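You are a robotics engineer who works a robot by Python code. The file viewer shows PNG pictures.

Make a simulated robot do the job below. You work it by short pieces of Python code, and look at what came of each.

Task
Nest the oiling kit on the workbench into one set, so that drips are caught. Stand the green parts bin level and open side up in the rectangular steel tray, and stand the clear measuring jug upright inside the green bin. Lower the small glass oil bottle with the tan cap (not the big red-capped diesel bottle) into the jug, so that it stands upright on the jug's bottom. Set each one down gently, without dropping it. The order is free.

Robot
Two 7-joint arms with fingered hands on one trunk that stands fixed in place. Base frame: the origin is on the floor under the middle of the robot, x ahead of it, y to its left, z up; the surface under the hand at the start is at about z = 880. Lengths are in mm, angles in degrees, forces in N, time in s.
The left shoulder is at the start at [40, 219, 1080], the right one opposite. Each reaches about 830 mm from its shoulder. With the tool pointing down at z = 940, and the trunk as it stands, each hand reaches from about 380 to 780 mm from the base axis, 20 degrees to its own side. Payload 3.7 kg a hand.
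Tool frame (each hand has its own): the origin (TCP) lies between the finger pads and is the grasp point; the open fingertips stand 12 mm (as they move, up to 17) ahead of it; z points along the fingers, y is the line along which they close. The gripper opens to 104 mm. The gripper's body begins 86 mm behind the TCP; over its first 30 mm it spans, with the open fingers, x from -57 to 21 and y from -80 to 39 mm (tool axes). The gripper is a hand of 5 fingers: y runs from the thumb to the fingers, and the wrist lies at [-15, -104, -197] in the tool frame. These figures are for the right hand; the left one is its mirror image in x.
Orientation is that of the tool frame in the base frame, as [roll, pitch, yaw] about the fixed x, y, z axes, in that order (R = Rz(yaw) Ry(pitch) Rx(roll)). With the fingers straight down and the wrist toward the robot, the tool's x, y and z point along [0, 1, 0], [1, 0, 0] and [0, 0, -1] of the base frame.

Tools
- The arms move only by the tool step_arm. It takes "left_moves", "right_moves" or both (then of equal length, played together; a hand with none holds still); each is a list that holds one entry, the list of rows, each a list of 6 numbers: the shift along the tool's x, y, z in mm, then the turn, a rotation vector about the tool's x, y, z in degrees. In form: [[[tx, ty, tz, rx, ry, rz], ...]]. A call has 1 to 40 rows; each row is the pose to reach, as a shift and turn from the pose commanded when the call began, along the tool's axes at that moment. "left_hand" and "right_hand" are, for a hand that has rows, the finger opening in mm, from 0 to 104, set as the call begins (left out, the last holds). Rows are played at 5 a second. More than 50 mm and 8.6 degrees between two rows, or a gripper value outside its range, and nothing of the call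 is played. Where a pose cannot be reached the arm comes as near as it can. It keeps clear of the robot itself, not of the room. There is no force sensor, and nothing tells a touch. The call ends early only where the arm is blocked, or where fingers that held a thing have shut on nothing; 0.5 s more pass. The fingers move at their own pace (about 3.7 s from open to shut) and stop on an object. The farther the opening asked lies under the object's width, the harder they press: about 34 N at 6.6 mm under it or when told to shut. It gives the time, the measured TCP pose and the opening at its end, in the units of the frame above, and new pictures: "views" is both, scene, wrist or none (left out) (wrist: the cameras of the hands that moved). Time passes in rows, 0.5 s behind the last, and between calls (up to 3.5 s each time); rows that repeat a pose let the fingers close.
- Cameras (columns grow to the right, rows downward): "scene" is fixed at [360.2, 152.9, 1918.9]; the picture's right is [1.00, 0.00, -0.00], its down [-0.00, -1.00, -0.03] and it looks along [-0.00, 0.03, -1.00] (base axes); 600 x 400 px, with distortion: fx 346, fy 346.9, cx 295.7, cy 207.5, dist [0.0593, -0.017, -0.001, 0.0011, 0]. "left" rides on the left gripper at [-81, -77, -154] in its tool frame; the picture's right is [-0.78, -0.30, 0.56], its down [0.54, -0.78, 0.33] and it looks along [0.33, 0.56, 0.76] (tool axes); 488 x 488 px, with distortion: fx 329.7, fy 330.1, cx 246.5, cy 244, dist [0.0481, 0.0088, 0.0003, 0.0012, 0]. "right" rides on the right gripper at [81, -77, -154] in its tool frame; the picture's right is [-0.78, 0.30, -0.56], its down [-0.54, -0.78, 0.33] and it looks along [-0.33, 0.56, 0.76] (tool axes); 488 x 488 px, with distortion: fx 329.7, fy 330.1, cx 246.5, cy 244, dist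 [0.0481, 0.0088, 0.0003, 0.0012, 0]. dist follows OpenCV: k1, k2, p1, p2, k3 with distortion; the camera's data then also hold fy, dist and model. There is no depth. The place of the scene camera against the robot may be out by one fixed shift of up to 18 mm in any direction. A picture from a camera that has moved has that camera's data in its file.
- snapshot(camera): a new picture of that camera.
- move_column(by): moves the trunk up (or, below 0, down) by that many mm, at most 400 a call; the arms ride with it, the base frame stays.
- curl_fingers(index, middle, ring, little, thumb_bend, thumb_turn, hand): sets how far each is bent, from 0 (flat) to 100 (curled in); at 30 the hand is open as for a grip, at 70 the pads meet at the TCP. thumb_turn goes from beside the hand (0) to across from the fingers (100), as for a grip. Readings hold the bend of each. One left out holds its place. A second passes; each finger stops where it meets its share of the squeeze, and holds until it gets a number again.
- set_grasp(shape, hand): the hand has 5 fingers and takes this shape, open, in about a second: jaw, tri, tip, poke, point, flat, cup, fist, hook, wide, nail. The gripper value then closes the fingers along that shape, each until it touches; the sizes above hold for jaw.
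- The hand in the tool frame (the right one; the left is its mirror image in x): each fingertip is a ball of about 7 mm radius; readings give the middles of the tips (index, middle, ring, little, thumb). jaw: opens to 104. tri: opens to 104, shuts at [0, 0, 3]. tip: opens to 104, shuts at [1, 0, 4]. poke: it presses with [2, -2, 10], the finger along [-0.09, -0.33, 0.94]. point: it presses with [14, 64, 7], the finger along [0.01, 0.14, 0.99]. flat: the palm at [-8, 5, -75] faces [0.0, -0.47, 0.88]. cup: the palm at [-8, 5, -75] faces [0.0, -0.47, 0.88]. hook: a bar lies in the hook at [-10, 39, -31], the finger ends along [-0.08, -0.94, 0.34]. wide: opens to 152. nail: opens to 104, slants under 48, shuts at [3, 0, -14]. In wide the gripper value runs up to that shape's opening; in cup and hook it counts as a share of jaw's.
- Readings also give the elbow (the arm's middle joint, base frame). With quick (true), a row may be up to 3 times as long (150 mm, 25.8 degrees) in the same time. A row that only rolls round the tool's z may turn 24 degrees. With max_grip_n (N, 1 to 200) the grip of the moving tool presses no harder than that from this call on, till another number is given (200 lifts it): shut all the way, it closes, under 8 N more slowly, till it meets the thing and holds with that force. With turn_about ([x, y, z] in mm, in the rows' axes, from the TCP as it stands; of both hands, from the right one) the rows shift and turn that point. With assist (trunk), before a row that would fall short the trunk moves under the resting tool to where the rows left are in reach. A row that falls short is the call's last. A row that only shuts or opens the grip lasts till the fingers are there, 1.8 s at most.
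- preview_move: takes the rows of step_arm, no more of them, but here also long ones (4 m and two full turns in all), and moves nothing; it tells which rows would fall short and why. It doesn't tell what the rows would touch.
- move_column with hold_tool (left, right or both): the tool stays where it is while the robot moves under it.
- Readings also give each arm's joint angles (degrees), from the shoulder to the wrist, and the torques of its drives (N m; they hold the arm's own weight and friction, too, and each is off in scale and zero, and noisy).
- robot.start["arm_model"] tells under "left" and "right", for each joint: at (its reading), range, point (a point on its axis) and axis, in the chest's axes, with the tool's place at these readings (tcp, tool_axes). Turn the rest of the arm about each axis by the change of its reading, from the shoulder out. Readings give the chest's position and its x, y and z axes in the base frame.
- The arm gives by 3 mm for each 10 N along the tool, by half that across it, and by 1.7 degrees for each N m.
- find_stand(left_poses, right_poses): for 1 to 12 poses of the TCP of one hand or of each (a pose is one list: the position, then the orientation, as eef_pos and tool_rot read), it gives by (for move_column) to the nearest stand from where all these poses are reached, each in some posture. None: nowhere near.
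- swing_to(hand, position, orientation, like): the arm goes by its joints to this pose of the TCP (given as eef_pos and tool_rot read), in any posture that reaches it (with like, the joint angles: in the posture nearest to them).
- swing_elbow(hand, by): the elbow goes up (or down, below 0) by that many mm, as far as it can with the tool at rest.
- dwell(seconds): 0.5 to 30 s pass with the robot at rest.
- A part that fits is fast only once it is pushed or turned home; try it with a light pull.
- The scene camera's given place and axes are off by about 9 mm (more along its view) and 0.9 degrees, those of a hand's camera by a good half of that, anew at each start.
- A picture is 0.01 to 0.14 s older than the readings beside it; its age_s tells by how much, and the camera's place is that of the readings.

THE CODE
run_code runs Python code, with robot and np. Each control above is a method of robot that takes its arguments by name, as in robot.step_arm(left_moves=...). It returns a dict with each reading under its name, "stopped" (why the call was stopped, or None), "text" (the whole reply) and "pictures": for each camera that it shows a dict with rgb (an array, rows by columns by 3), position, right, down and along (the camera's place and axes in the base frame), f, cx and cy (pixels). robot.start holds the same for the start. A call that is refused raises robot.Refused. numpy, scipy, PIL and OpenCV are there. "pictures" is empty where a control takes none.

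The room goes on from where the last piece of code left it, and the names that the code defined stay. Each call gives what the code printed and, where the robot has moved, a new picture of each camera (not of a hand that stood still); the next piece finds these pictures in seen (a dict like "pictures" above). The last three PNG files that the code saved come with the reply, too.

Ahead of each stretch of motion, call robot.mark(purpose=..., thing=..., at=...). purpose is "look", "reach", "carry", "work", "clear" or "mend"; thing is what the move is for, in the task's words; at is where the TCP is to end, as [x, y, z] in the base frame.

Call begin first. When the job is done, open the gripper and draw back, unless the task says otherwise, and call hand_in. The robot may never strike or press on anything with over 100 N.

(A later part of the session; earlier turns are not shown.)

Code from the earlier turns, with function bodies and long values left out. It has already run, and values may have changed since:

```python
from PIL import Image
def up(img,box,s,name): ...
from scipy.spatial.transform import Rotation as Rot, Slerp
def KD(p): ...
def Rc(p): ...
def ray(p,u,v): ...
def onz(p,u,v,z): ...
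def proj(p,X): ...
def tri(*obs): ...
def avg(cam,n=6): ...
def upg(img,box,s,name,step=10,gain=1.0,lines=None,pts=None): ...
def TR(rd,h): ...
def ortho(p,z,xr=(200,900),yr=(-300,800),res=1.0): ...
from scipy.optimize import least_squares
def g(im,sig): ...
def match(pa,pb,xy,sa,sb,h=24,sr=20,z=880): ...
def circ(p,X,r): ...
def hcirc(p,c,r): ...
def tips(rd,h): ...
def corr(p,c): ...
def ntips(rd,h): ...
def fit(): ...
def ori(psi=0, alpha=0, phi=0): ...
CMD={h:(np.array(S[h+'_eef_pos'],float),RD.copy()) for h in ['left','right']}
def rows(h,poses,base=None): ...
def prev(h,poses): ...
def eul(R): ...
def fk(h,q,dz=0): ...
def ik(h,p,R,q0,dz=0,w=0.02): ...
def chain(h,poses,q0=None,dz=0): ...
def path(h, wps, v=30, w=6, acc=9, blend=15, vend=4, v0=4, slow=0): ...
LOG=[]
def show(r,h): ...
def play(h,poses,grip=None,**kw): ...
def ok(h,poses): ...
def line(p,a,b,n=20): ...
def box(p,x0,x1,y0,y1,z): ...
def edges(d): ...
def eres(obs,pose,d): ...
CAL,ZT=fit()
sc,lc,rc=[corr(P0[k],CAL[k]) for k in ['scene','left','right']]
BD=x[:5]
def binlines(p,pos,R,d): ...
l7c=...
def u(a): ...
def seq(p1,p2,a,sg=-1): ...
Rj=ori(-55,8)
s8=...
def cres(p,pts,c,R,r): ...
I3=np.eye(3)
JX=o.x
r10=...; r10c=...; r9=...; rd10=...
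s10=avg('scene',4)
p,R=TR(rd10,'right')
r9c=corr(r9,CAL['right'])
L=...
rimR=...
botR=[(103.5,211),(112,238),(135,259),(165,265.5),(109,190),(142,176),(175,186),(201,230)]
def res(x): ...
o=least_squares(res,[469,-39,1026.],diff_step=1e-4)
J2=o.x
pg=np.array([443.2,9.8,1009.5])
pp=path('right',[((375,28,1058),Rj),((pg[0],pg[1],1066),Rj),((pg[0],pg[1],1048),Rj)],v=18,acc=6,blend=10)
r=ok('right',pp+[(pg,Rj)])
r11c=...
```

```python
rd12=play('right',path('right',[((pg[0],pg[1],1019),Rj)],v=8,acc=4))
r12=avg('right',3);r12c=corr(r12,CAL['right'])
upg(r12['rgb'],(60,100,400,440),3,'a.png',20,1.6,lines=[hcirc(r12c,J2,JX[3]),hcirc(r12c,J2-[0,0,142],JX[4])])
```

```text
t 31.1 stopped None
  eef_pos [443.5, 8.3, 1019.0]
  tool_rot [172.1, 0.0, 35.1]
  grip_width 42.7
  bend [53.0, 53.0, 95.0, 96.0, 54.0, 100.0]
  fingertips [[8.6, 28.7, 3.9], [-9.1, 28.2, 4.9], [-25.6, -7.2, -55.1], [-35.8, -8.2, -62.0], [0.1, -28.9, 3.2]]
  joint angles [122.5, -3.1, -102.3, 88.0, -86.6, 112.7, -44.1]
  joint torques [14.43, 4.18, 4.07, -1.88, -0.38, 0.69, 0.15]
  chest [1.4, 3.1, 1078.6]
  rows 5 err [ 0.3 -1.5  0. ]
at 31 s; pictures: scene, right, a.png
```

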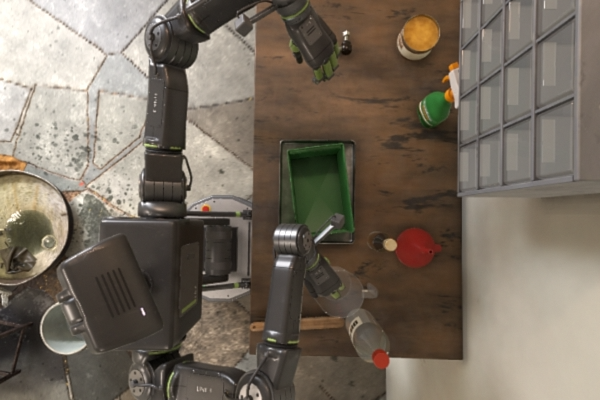

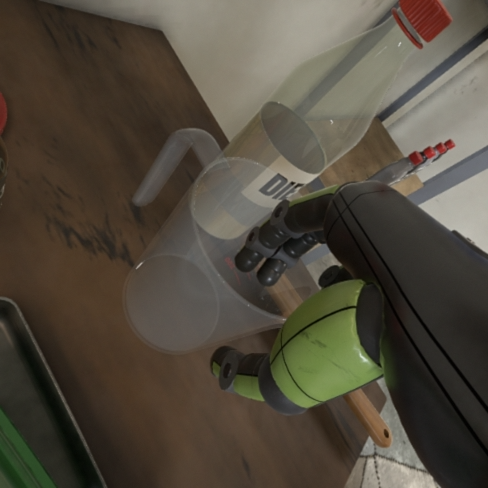

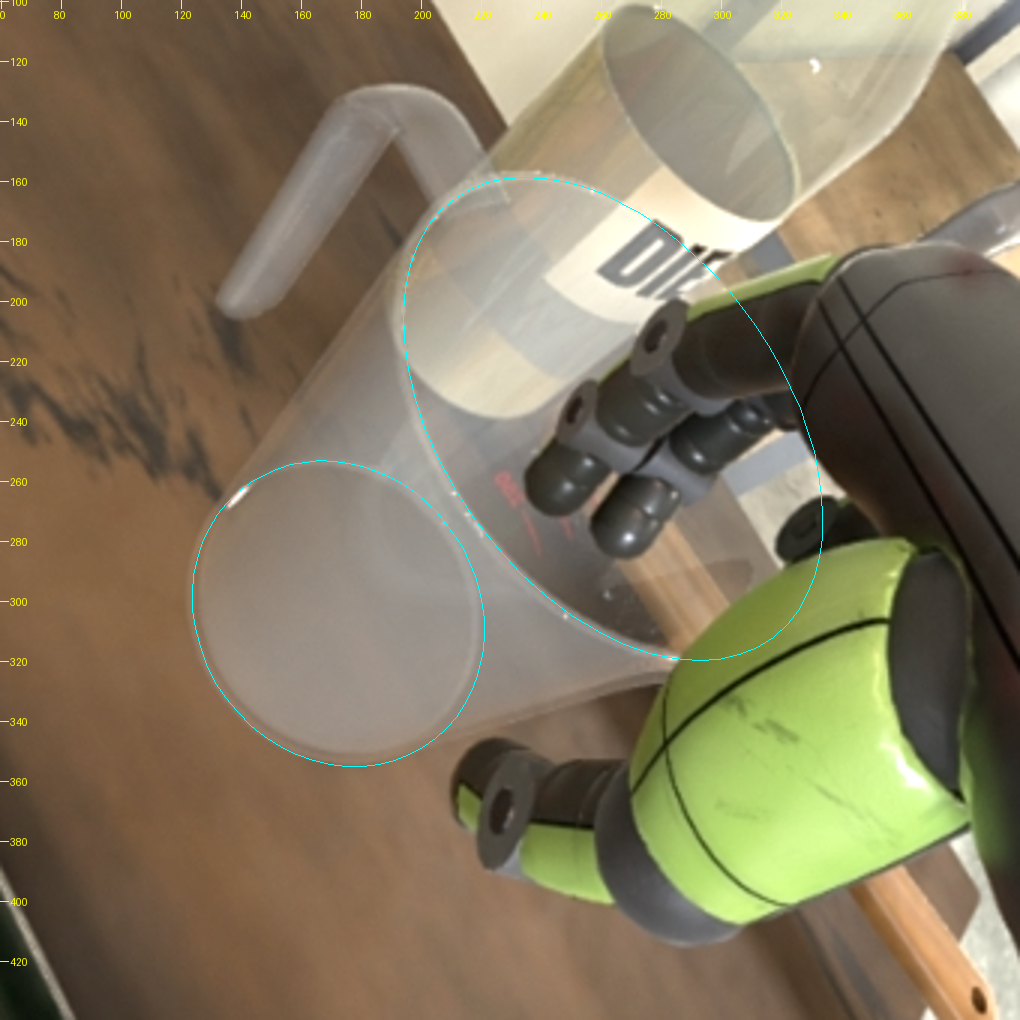

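```python
pg=np.array([442.6,10.2,1010.])
r=play('right',path('right',[(pg,Rj)],v=4,acc=2,v0=3,vend=2.5),24,views='wrist');q=r['pictures']['right'];qc=corr(q,CAL['right'])
upg(q['rgb'],(60,100,400,440),3,'b.png',20,1.6,lines=[hcirc(qc,J2,JX[3]),hcirc(qc,J2-[0,0,142],JX[4])])
rd13=play('right',[CMD['right']],0,max_grip_n=25)
r13=avg('right',3);r13c=corr(r13,CAL['right'])
upg(r13['rgb'],(60,100,400,440),3,'a.png',20,1.6,lines=[hcirc(r13c,J2,JX[3]),hcirc(r13c,J2-[0,0,142],JX[4])])
```

```text
t 32.2 stopped None
  eef_pos [440.4, 9.8, 1010.8]
  tool_rot [172.1, 0.0, 35.1]
  grip_width 24.3
  bend [64.0, 63.0, 96.0, 97.0, 62.0, 100.0]
  fingertips [[7.9, 15.7, 2.5], [-8.8, 17.5, 3.2], [-25.1, -6.7, -55.4], [-35.8, -8.2, -62.0], [1.1, -14.3, 2.5]]
  joint angles [121.8, -3.2, -102.7, 89.0, -86.8, 112.3, -42.9]
  joint torques [15.24, 4.25, 4.31, -2.16, -0.37, 0.71, 0.07]
  chest [1.4, 3.1, 1078.6]
  rows 3 err [-2.2 -0.4  0.8]
t 33.5 stopped None
  eef_pos [440.7, 9.9, 1011.2]
  tool_rot [172.2, -0.1, 35.2]
  grip_width 0.1
  bend [70.0, 70.0, 96.0, 97.0, 70.0, 100.0]
  fingertips [[7.7, 5.5, 4.0], [-8.5, 6.2, 3.8], [-25.0, -7.1, -56.7], [-35.8, -8.3, -63.1], [-0.4, -5.9, 2.9]]
  joint angles [121.8, -3.1, -102.7, 88.9, -86.8, 112.3, -43.0]
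  joint torques [14.54, 4.24, 3.88, -1.94, -0.42, 0.81, 0.15]
  chest [1.3, 3.1, 1078.6]
  rows 1 err [-1.9 -0.3  1.2]
at 33 s; pictures: scene, right, b.png, a.png
```

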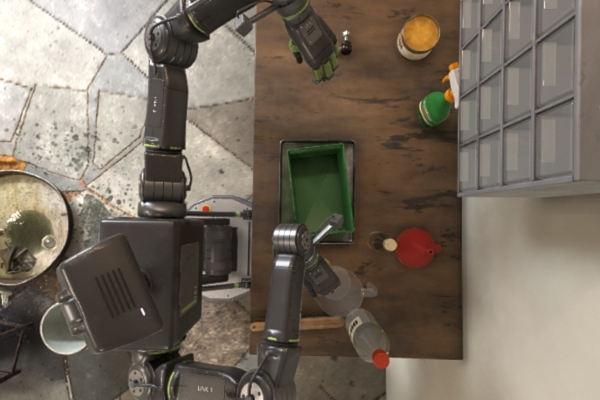

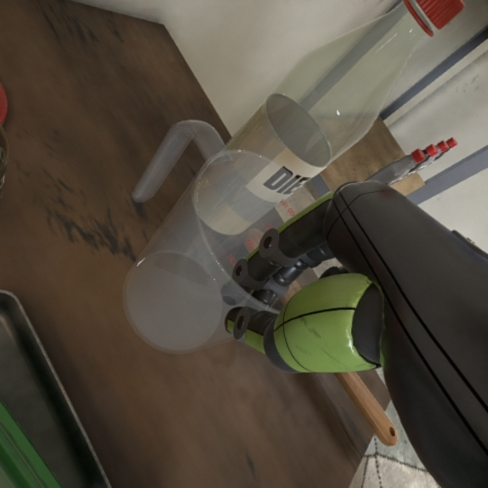

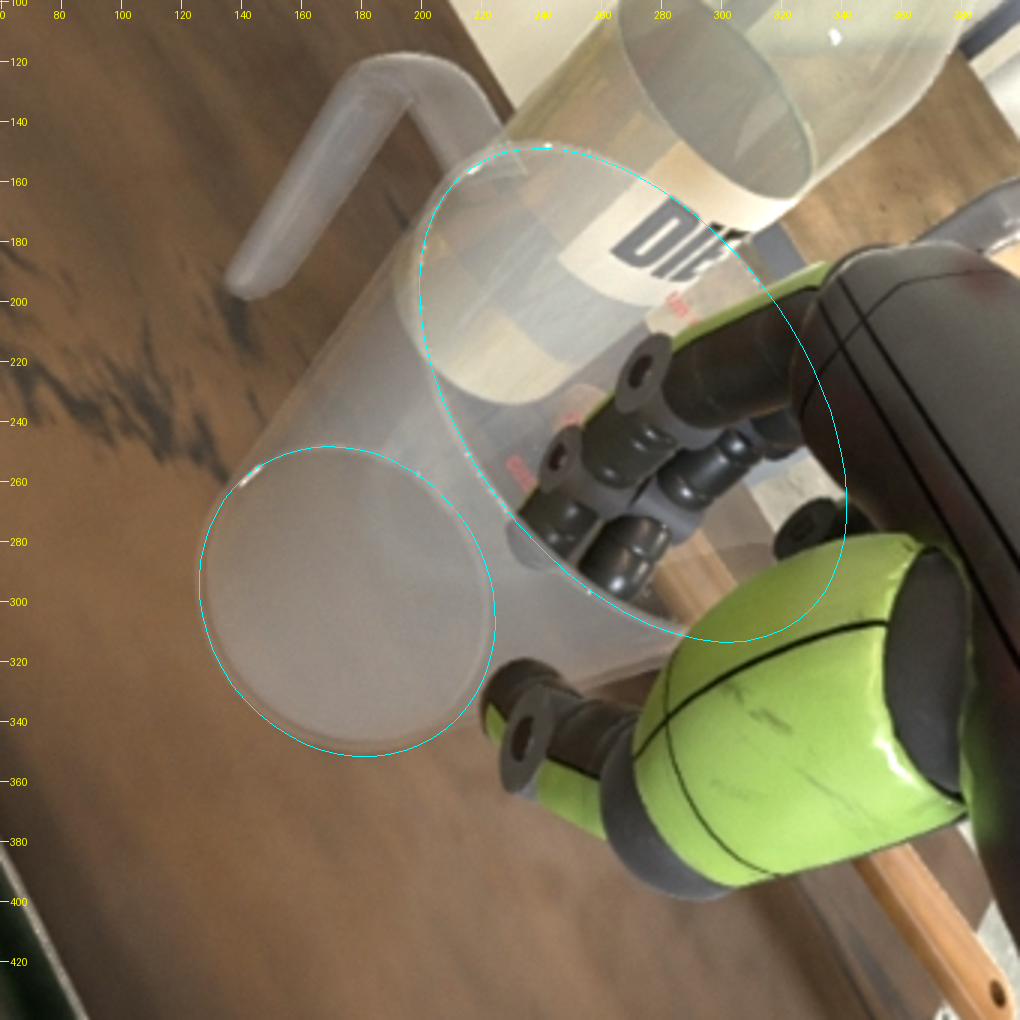

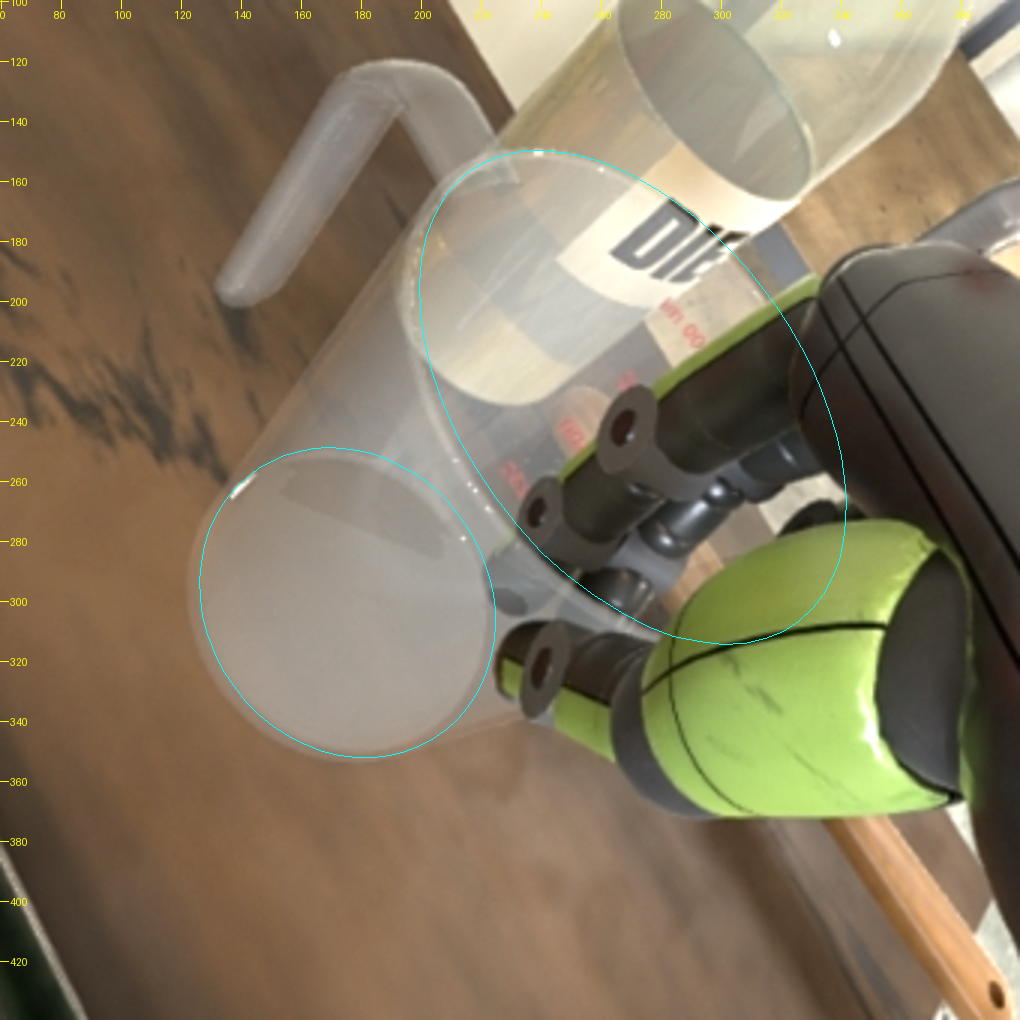

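```python
robot.mark(purpose='carry',thing='clear measuring jug',at=[390,162,1016])
pp=path('right',[(pg+[0,0,20],Rj),(pg+[-7,-1,50],ori(-52,9))],v=12,acc=4,v0=3,blend=6)
r=ok('right',pp)
if r['text'].startswith('every'):
    rd14=play('right',pp)
    r14=avg('right',3);r14c=corr(r14,CAL['right']);s14=avg('scene',4)
    upg(r14['rgb'],(60,100,400,440),4,'a.png',20,1.6)
    upg(s14['rgb'],(290,250,400,340),10,'c.png',10,1.7)
```

```text
every row is in reach
t 35.0 stopped None
  eef_pos [433.5, 7.2, 1062.5]
  tool_rot [170.8, 0.0, 38.1]
  grip_width 0.1
  bend [70.0, 69.0, 100.0, 100.0, 70.0, 100.0]
  fingertips [[10.0, 5.0, 3.8], [-9.3, 8.1, 5.4], [-25.5, -4.3, -65.7], [-37.2, -5.9, -70.3], [-1.8, -4.8, 2.5]]
  joint angles [126.8, -2.1, -99.3, 88.0, -85.8, 115.2, -49.1]
  joint torques [14.51, 4.34, 4.06, -2.54, -0.7, 0.87, 0.14]
  chest [1.3, 2.9, 1078.6]
  rows 6 err [-2.1 -2.   2.5]
at 35 s; pictures: scene, right, a.png, c.png
```

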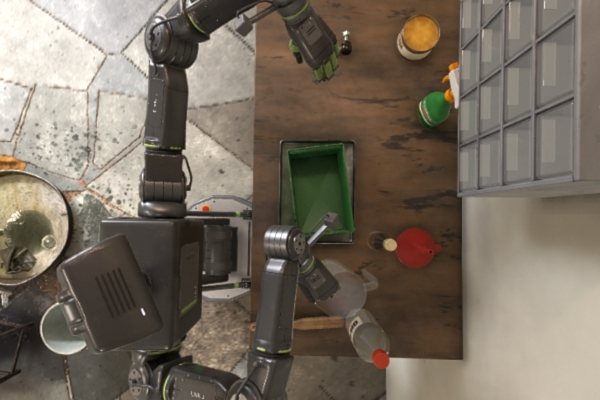

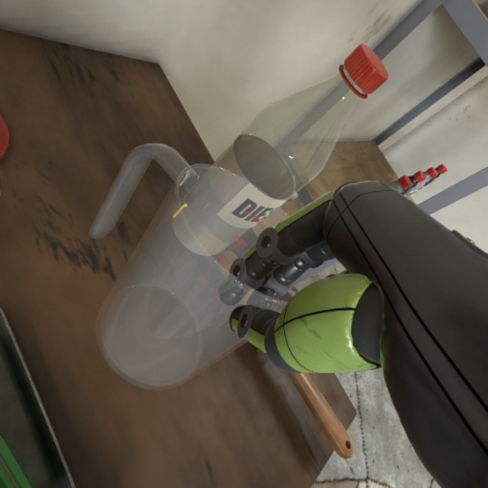

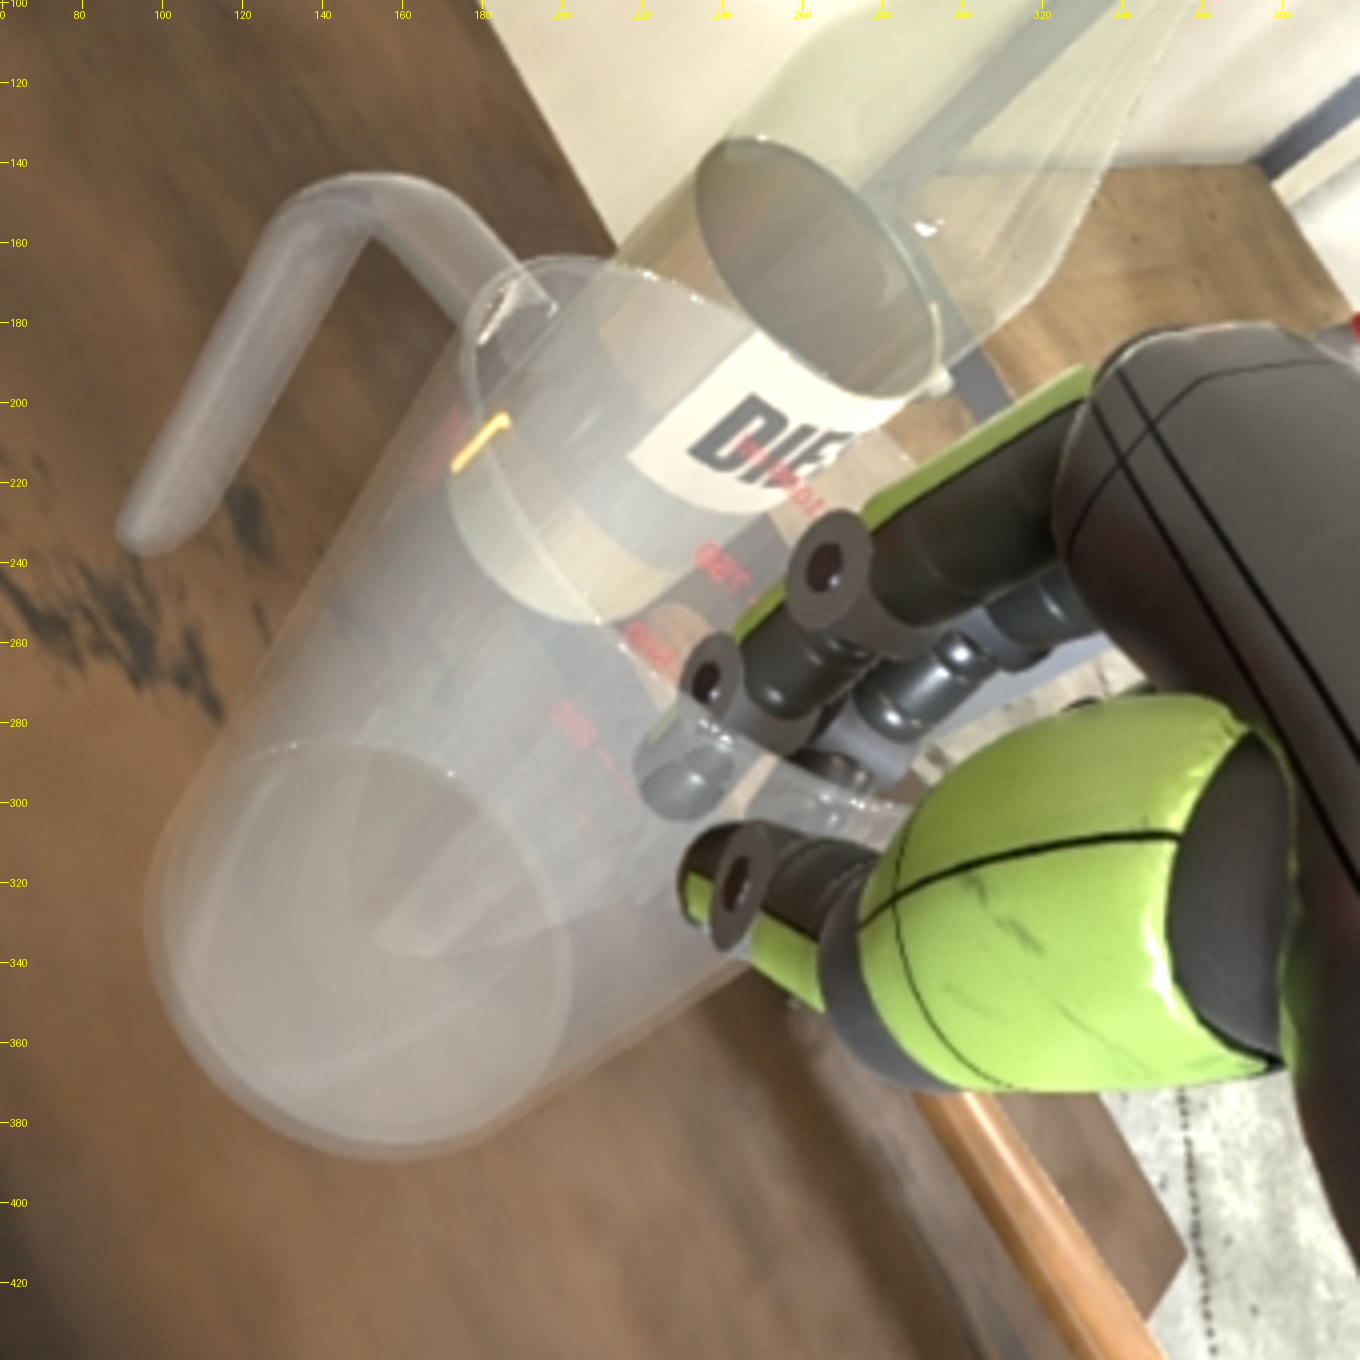

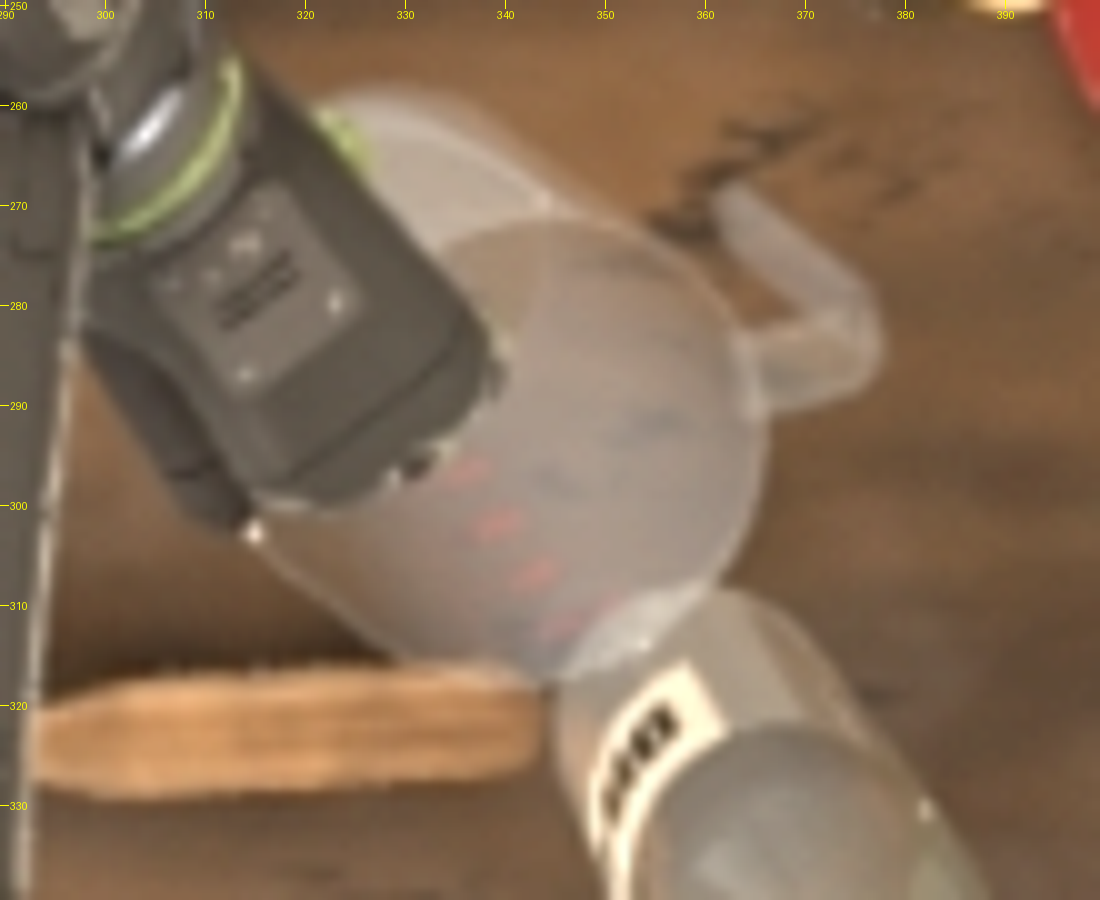

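```python
JH=142.
def jugfit(obs,x0):
    # obs: list of (pic, weight, rim pts, bottom pts, handle pts[(uv, local xyz)])
    def res(x):
        R=Rot.from_rotvec([x[3],x[4],0],degrees=True).as_matrix()@Rot.from_euler('z',x[5],degrees=True).as_matrix()
        b=x[:3];t=b+R[:,2]*JH;r=[]
        for p,w,rim,bot,hd in obs:
            if rim:r+=list(w*cres(p,rim,t,R,JX[3]))
            if bot:r+=list(w*cres(p,bot,b,R,JX[4]))
            for uv,X in hd:r+=list(.5*w*(proj(p,b+R@X)[0]-uv))
        return np.array(r)
    o=least_squares(lambda d:res(np.array(x0,float)+d-100),np.full(6,100.),diff_step=1e-3);x=np.array(x0,float)+o.x-100
    R=Rot.from_rotvec([x[3],x[4],0],degrees=True).as_matrix()@Rot.from_euler('z',x[5],degrees=True).as_matrix()
    print('jug',x.round(1),'tilt %.1f'%np.hypot(x[3],x[4]),'res',o.fun.round(1));return x[:3],R
def juglines(p,b,R):
    t=np.linspace(0,2*np.pi,80);C=np.outer(np.cos(t),R[:,0])+np.outer(np.sin(t),R[:,1])
    return [proj(p,b+JX[4]*C),proj(p,b+R[:,2]*JH+JX[3]*C),proj(p,[b+R@np.array(q) for q in [(58,0,125),(90,0,122),HT]])]
X,e=tri((r10c,123,118),(r12c,141,201),(r11c,128,215),(sc,369,284));print(X,e);HT=X-(J2-[0,0,JH]);print(HT)
ob=[(r14c,1,[(176.5,193),(183,217),(196,241),(218,266),(238,282),(270,299),(185,170),(202,164),(222,168),(245,180),(286,213)],[(95.5,327),(104,360),(128,382),(158,389.5),(186,382),(103,302),(143,284),(175,293),(202,340)],[((98,233),HT)]),
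    (sc,1.5,[(345,271),(358,277),(365.5,294),(360.5,308),(343,317.5)],[(328,257.8)],[((363,269.5),HT)])]
jb,jR=jugfit(ob,[450,5,935,-10,8,15])
hp,hR=CMD['right'];hp=hp+[-1.5,-1,1]
jrp=hR.T@(jb-hp);jrR=hR.T@jR
print('TCP in jug frame',(jR.T@(hp-jb)).round(1))
def hand_for(b,yaw):
    R=Rot.from_euler('z',yaw,degrees=True).as_matrix()@jrR.T;return np.array(b,float)-R@jrp,R
for yaw in (100,110):
    p,R=hand_for((424,208,892),yaw);print(p.round(1),np.round(eul(R),1))
```

```text
[567.2 -32.9 921.6] [2.1, 0.8, 0.9, 2.4]
[91.8326714   4.73213451 37.02074835]
jug [454.5  -8.7 926.6   9.4   9.3  13. ] tilt 13.3 res [-0.1 -0.1  0.7  0.4 -0.3 -1.2 -0.3  0.6  0.2 -0.8  0.1 -0.2  0.6 -0.2
 -0.9  0.7  0.5 -0.2  1.5 -0.7 -0.9 -1.1  0.5 -1.4 -1.2 -0.8 -0.8  0.7
  0.5  0.6]
TCP in jug frame [-31.9  46.7 124.8]
[ 383.5  168.5 1016.8] [157.8  -1.5 125.2]
[ 391.   162.1 1016.8] [157.8  -1.5 135.2]
at 35 s; pictures: none, as the robot has not moved
```

```python
def hand_for2(b,yaw,tv=(0,0)):
    R=Rot.from_rotvec([tv[0],tv[1],0],degrees=True).as_matrix()@Rot.from_euler('z',yaw,degrees=True).as_matrix()@jrR.T;return np.array(b,float)-R@jrp,R
wps=[hand_for2((446,5,1035),50,(2,9)),hand_for2((430,130,1048),90,(-1,2)),hand_for2((426,208,1042),110),hand_for2((426,208,1025),110)]
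pp=path('right',wps,v=24,w=6,acc=4,v0=3,vend=3,blend=12)
print(len(pp));chain('right',wps,rd14['right_joint angles'])
r=ok('right',pp+[hand_for2((426,208,892),110)])
if r['text'].startswith('every'):
    rd15=play('right',pp)
    r15=avg('right',3);r15c=corr(r15,CAL['right']);s15=avg('scene',4)
    hp,hR=CMD['right'];jb_,jR_=hp+hR@jrp,hR@jrR
    upg(r15['rgb'],(40,100,380,440),4,'a.png',20,1.6,lines=juglines(r15c,jb_,jR_))
    upg(s15['rgb'],(265,125,385,255),9,'c.png',10,1.7,lines=juglines(sc,jb_,jR_))
```

```text
22
   (410, 6, 1167) [140, 12, -91, 101, -90, 100, -81] err 0.0 margin 15 j6 elb [243, -267, 1319] wr [262, 25, 1337]
   (388, 100, 1175) [133, 15, -82, 107, -100, 76, -102] err 0.0 margin 37 j4 elb [266, -279, 1294] wr [244, 12, 1326]
   (393, 162, 1167) [125, 12, -81, 102, -102, 61, -118] err 0.0 margin 35 j2 elb [296, -263, 1262] wr [284, 27, 1311]
   (393, 162, 1150) [123, 12, -82, 104, -104, 60, -116] err 0.0 margin 35 j2 elb [300, -264, 1256] wr [284, 26, 1294]
every row is in reach
t 39.8 stopped None
  eef_pos [393.4, 161.4, 1150.3]
  tool_rot [157.8, -1.6, 135.1]
  grip_width 0.1
  bend [69.0, 70.0, 100.0, 100.0, 70.0, 100.0]
  fingertips [[6.7, 7.6, 3.5], [-9.1, 7.6, 4.6], [-24.8, -5.5, -66.3], [-37.0, -5.7, -71.8], [-1.4, -5.5, 3.9]]
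  joint angles [127.0, 12.6, -85.6, 104.4, -102.0, 56.1, -115.0]
  joint torques [13.42, 3.34, 5.72, -3.11, -0.9, -0.54, 0.19]
  chest [1.4, 2.5, 1080.0]
  rows 22 err [ 0.4 -0.7  0.5]
at 40 s; pictures: scene, right, a.png, c.png
```

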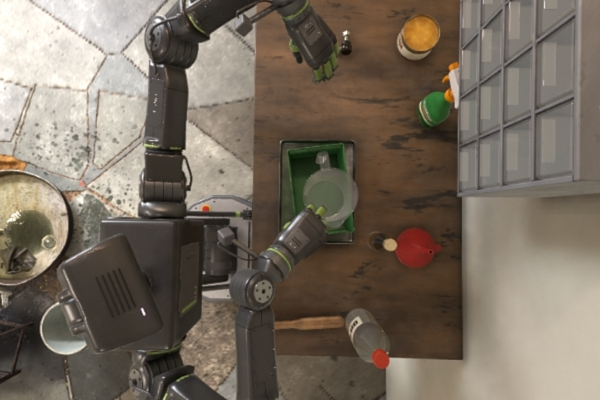

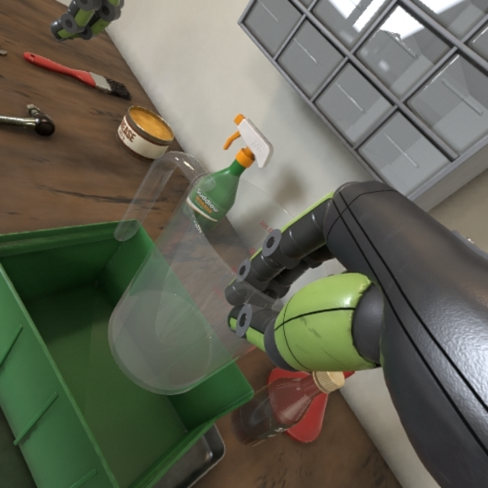

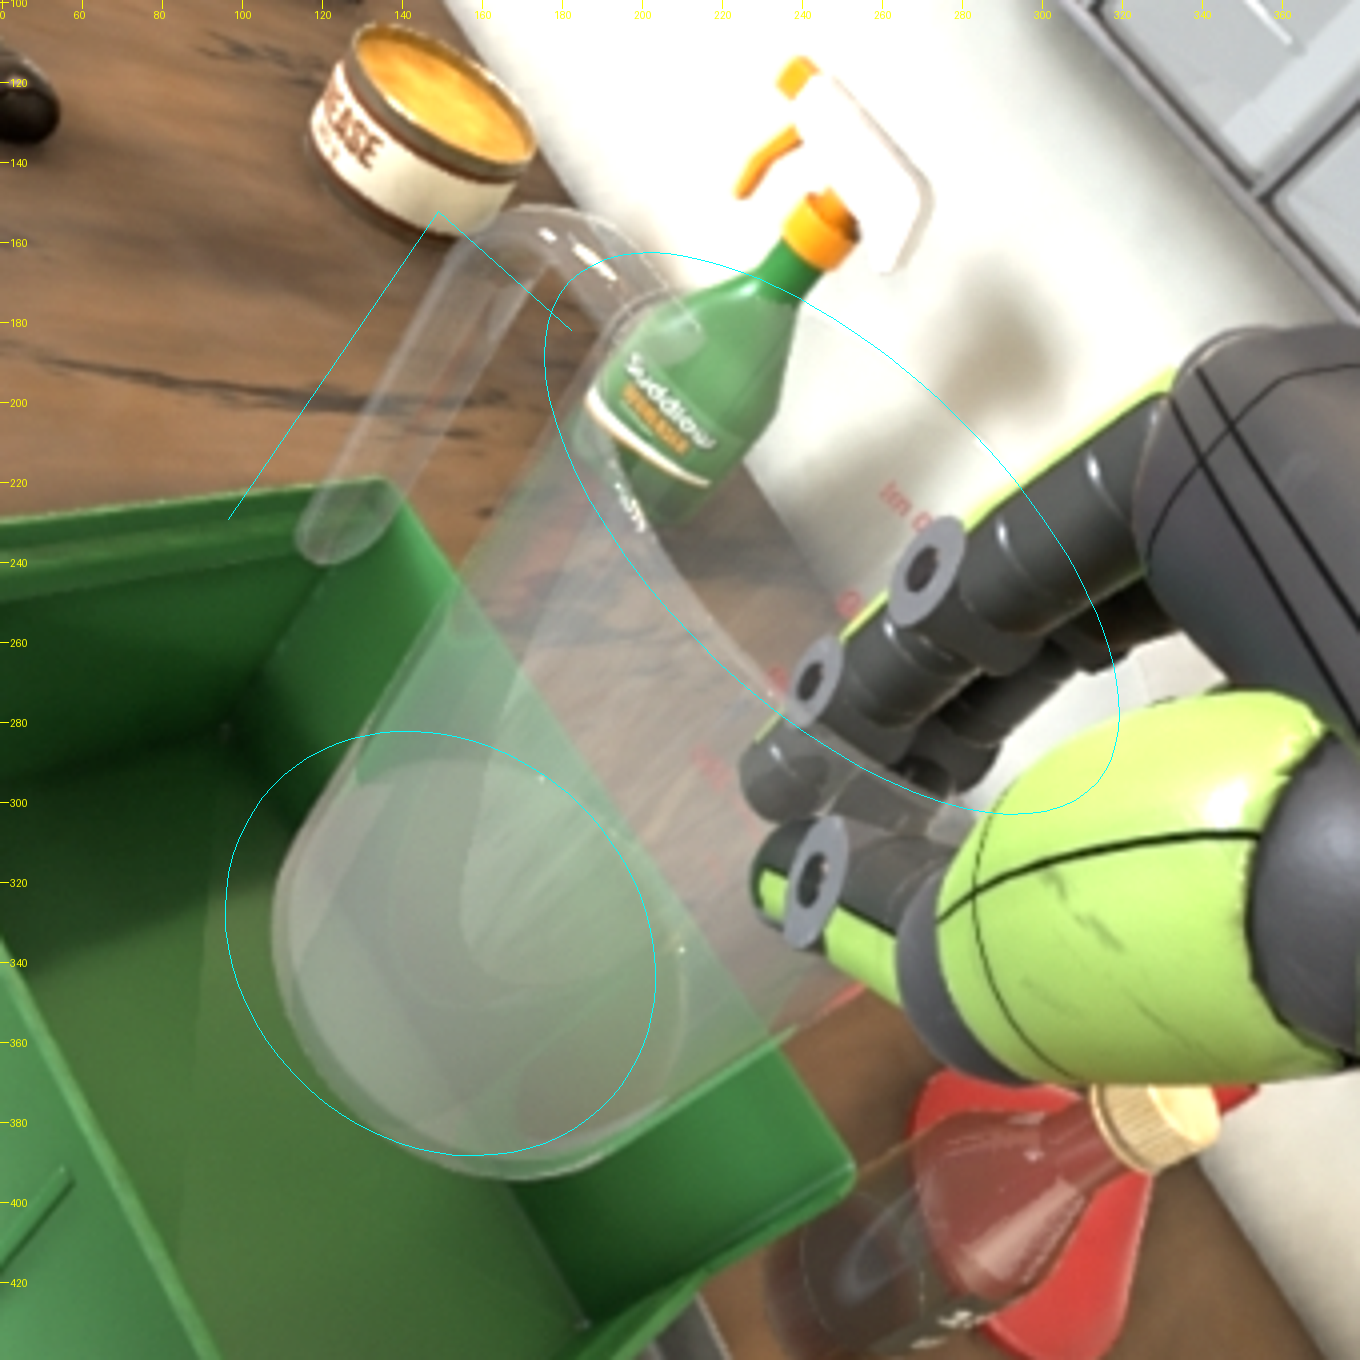

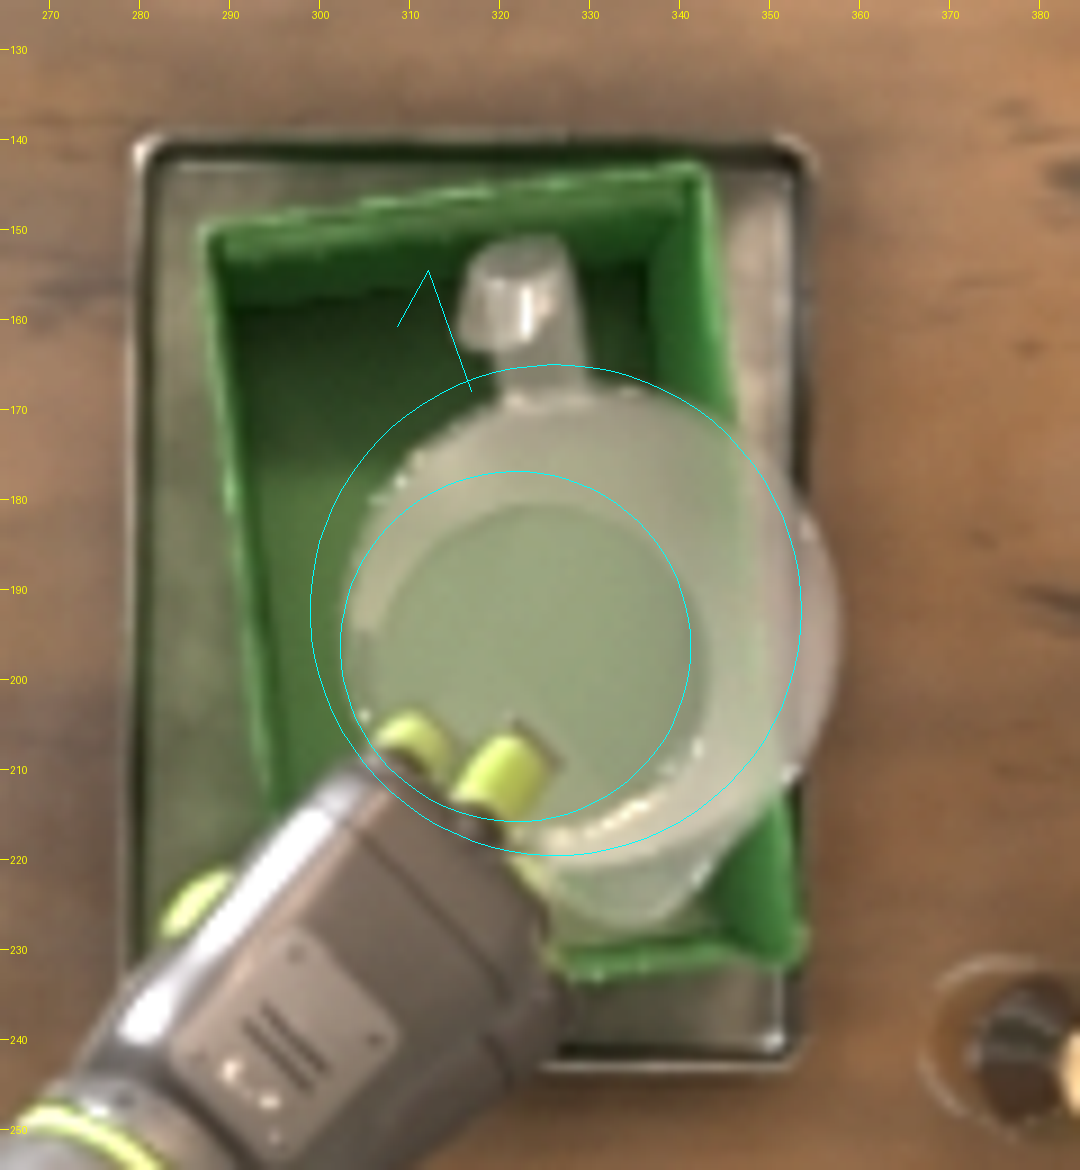

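```python
ob=[(r15c,1,[(187.5,198),(194,221),(203,237),(216,256),(232,273),(275,302),(195,179),(205,173),(280,214)],[(107.5,332),(116,362),(140,387),(170,394),(196,386),(115,307),(154,288),(189,303),(213,348)],[((121,235),HT)]),
    (sc,1.5,[(309,178),(334,168),(353.5,183.5),(357.5,194),(352,210),(303,193)],[(325,180),(343.5,198),(326,219),(304.5,203)],[((319,160),HT)])]
jb,jR=jugfit(ob,[432,202,1025,0,0,100])
hp,hR=CMD['right']
print('TCP in jug frame',(jR.T@(hp+[-1,-1,.5]-jb)).round(1))
# bin as it stands, from three cameras
h7=[(r15c,1.2,{'Tfar':[(142,225),(250,385)],'Tback':[(42,229),(130,218.5)],'Tfront':[(249,399),(222,416)],'TnearI':[(40,333),(95,439)],'Ffar':[(96,281),(186,431)],'Fback':[(96,281),(45,294)],'Ffront':[(186,431)]}),
 (l7c,1.2,{'Tfar':[(315.5,64),(291.5,168)],'Tback':[(296,174),(446,159)],'Ffar':[(362,80),(345,160)],'Ffront':[(366,75),(420,62)],'TnearI':[(463,66),(451,150)]}),
 (sc,.6,{'Tfar':[(349.7,198),(353.7,227),(343.5,147)],'Tnear':[(286.3,154),(296.3,233)],'Tfront':[(350,232),(300,238)],'Tback':[(340,142.5),(290,149)],'Fnear':[(293,178),(299,228)],'Ffar':[(342,200),(345,222)]})]
o=least_squares(lambda x:np.r_[eres(h7,x,BD),x[3:5]/.3],[422,222,888,0,0,8.],loss='soft_l1');print('bin',o.x.round(1),o.fun.round(1));BN=o.x
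p,R=TR(rd15,'right')
for nm,uv in [('th ip',(243,319))]:
    o_,d=ray(r15c,*uv);o_=R.T@(o_-p);d=R.T@d
    print(nm,[(o_+d*(x-o_[0])/d[0]).round().tolist() for x in (6,8,10,12)])
upg(r15['rgb'],(220,340,370,460),8,'a.png',10,1.5)
```

```text
jug [ 433.7  200.5 1022.    -1.1    0.4   99.6] tilt 1.2 res [ 0.3 -0.4 -0.8 -0.1  0.1 -0.  -0.2  1.  -4.9 -0.3 -0.6  0.3 -0.4  0.8
  0.2  2.   1.5  1.8  0.4 -0.7 -0.4 -0.2 -1.8  0.3 -0.7  0.   0.  -0.8
  0.4  1.7 -0.6  1.4]
TCP in jug frame [-34.2  49.  127.3]
bin [422.7 225.1 887.4   0.   -0.6   8.1] [ 0.5 -0.3  0.2  0.4  0.2 -5.3  0.3 -0.4  0.4 -0.   0.1 -1.   0.6  0.2
 -0.3 -0.6  0.2  0.1  0.7  0.5 -0.4 -1.4 -1.5  0.1  0.3  0.7 -0.3 -0.3
  0.4 -0.1  0.4  0.2  0.1 -0.5  0.9  1.1  0.1 -1.8]
th ip [[6.0, -11.0, -13.0], [8.0, -13.0, -16.0], [10.0, -15.0, -20.0], [12.0, -16.0, -24.0]]
at 40 s; pictures: a.png
```

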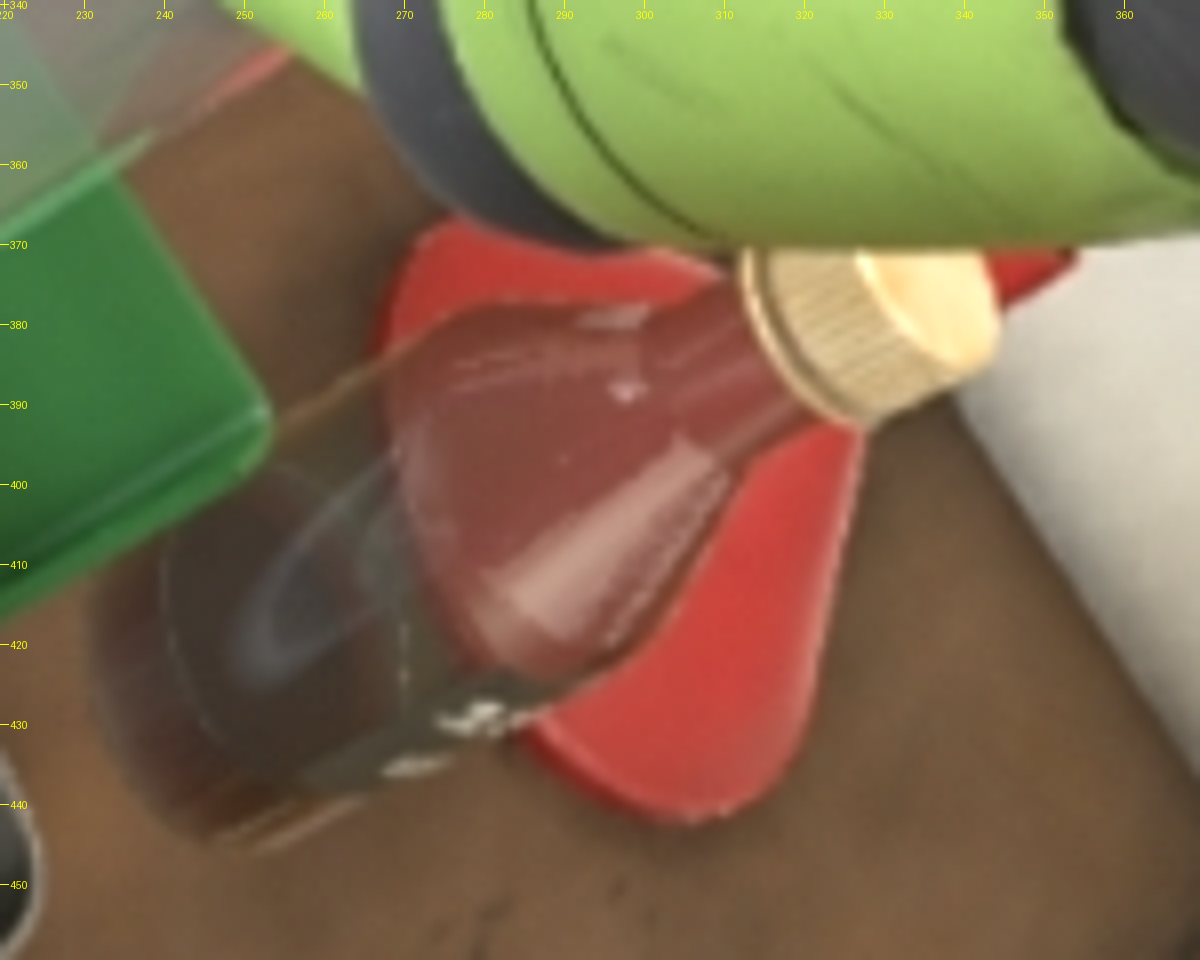

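```python
hp,hR=CMD['right'];jrp=hR.T@(jb-hp);jrR=hR.T@jR
pj=np.array([hp[0]-5,hp[1]+2,1016.])
pp=path('right',[((pj[0],pj[1],1130),hR),(pj,hR)],v=17,acc=4,v0=3,vend=2.5,slow=7,blend=5)
r=ok('right',pp)
if r['text'].startswith('every'):
    rd16=play('right',pp)
    r16=avg('right',3);r16c=corr(r16,CAL['right']);s16=avg('scene',4);l16=avg('left',3);l16c=corr(l16,CAL['left'])
    hp,hR=CMD['right'];jb_,jR_=hp+hR@jrp,hR@jrR
    upg(r16['rgb'],(40,100,380,440),4,'a.png',20,1.8,lines=juglines(r16c,jb_,jR_))
    upg(l16['rgb'],(270,0,488,200),5,'b.png',20,1.8)
    upg(s16['rgb'],(265,125,385,255),9,'c.png',10,1.7,lines=juglines(sc,jb_,jR_))
```

```text
every row is in reach
t 42.9 stopped None
  eef_pos [386.7, 163.5, 1019.5]
  tool_rot [157.7, -1.7, 135.2]
  grip_width 0.1
  bend [69.0, 70.0, 100.0, 100.0, 70.0, 100.0]
  fingertips [[7.0, 6.9, 5.2], [-9.1, 7.6, 4.6], [-24.8, -5.5, -66.3], [-37.0, -5.7, -71.8], [-1.4, -5.5, 3.9]]
  joint angles [115.6, 10.8, -95.8, 117.4, -128.7, 55.5, -94.7]
  joint torques [13.75, 2.44, 5.62, -1.21, -0.52, 0.02, 0.13]
  chest [1.3, 2.6, 1080.3]
  rows 14 err [-1.3 -0.6  3.5]
at 43 s; pictures: scene, right, a.png, b.png, c.png
```

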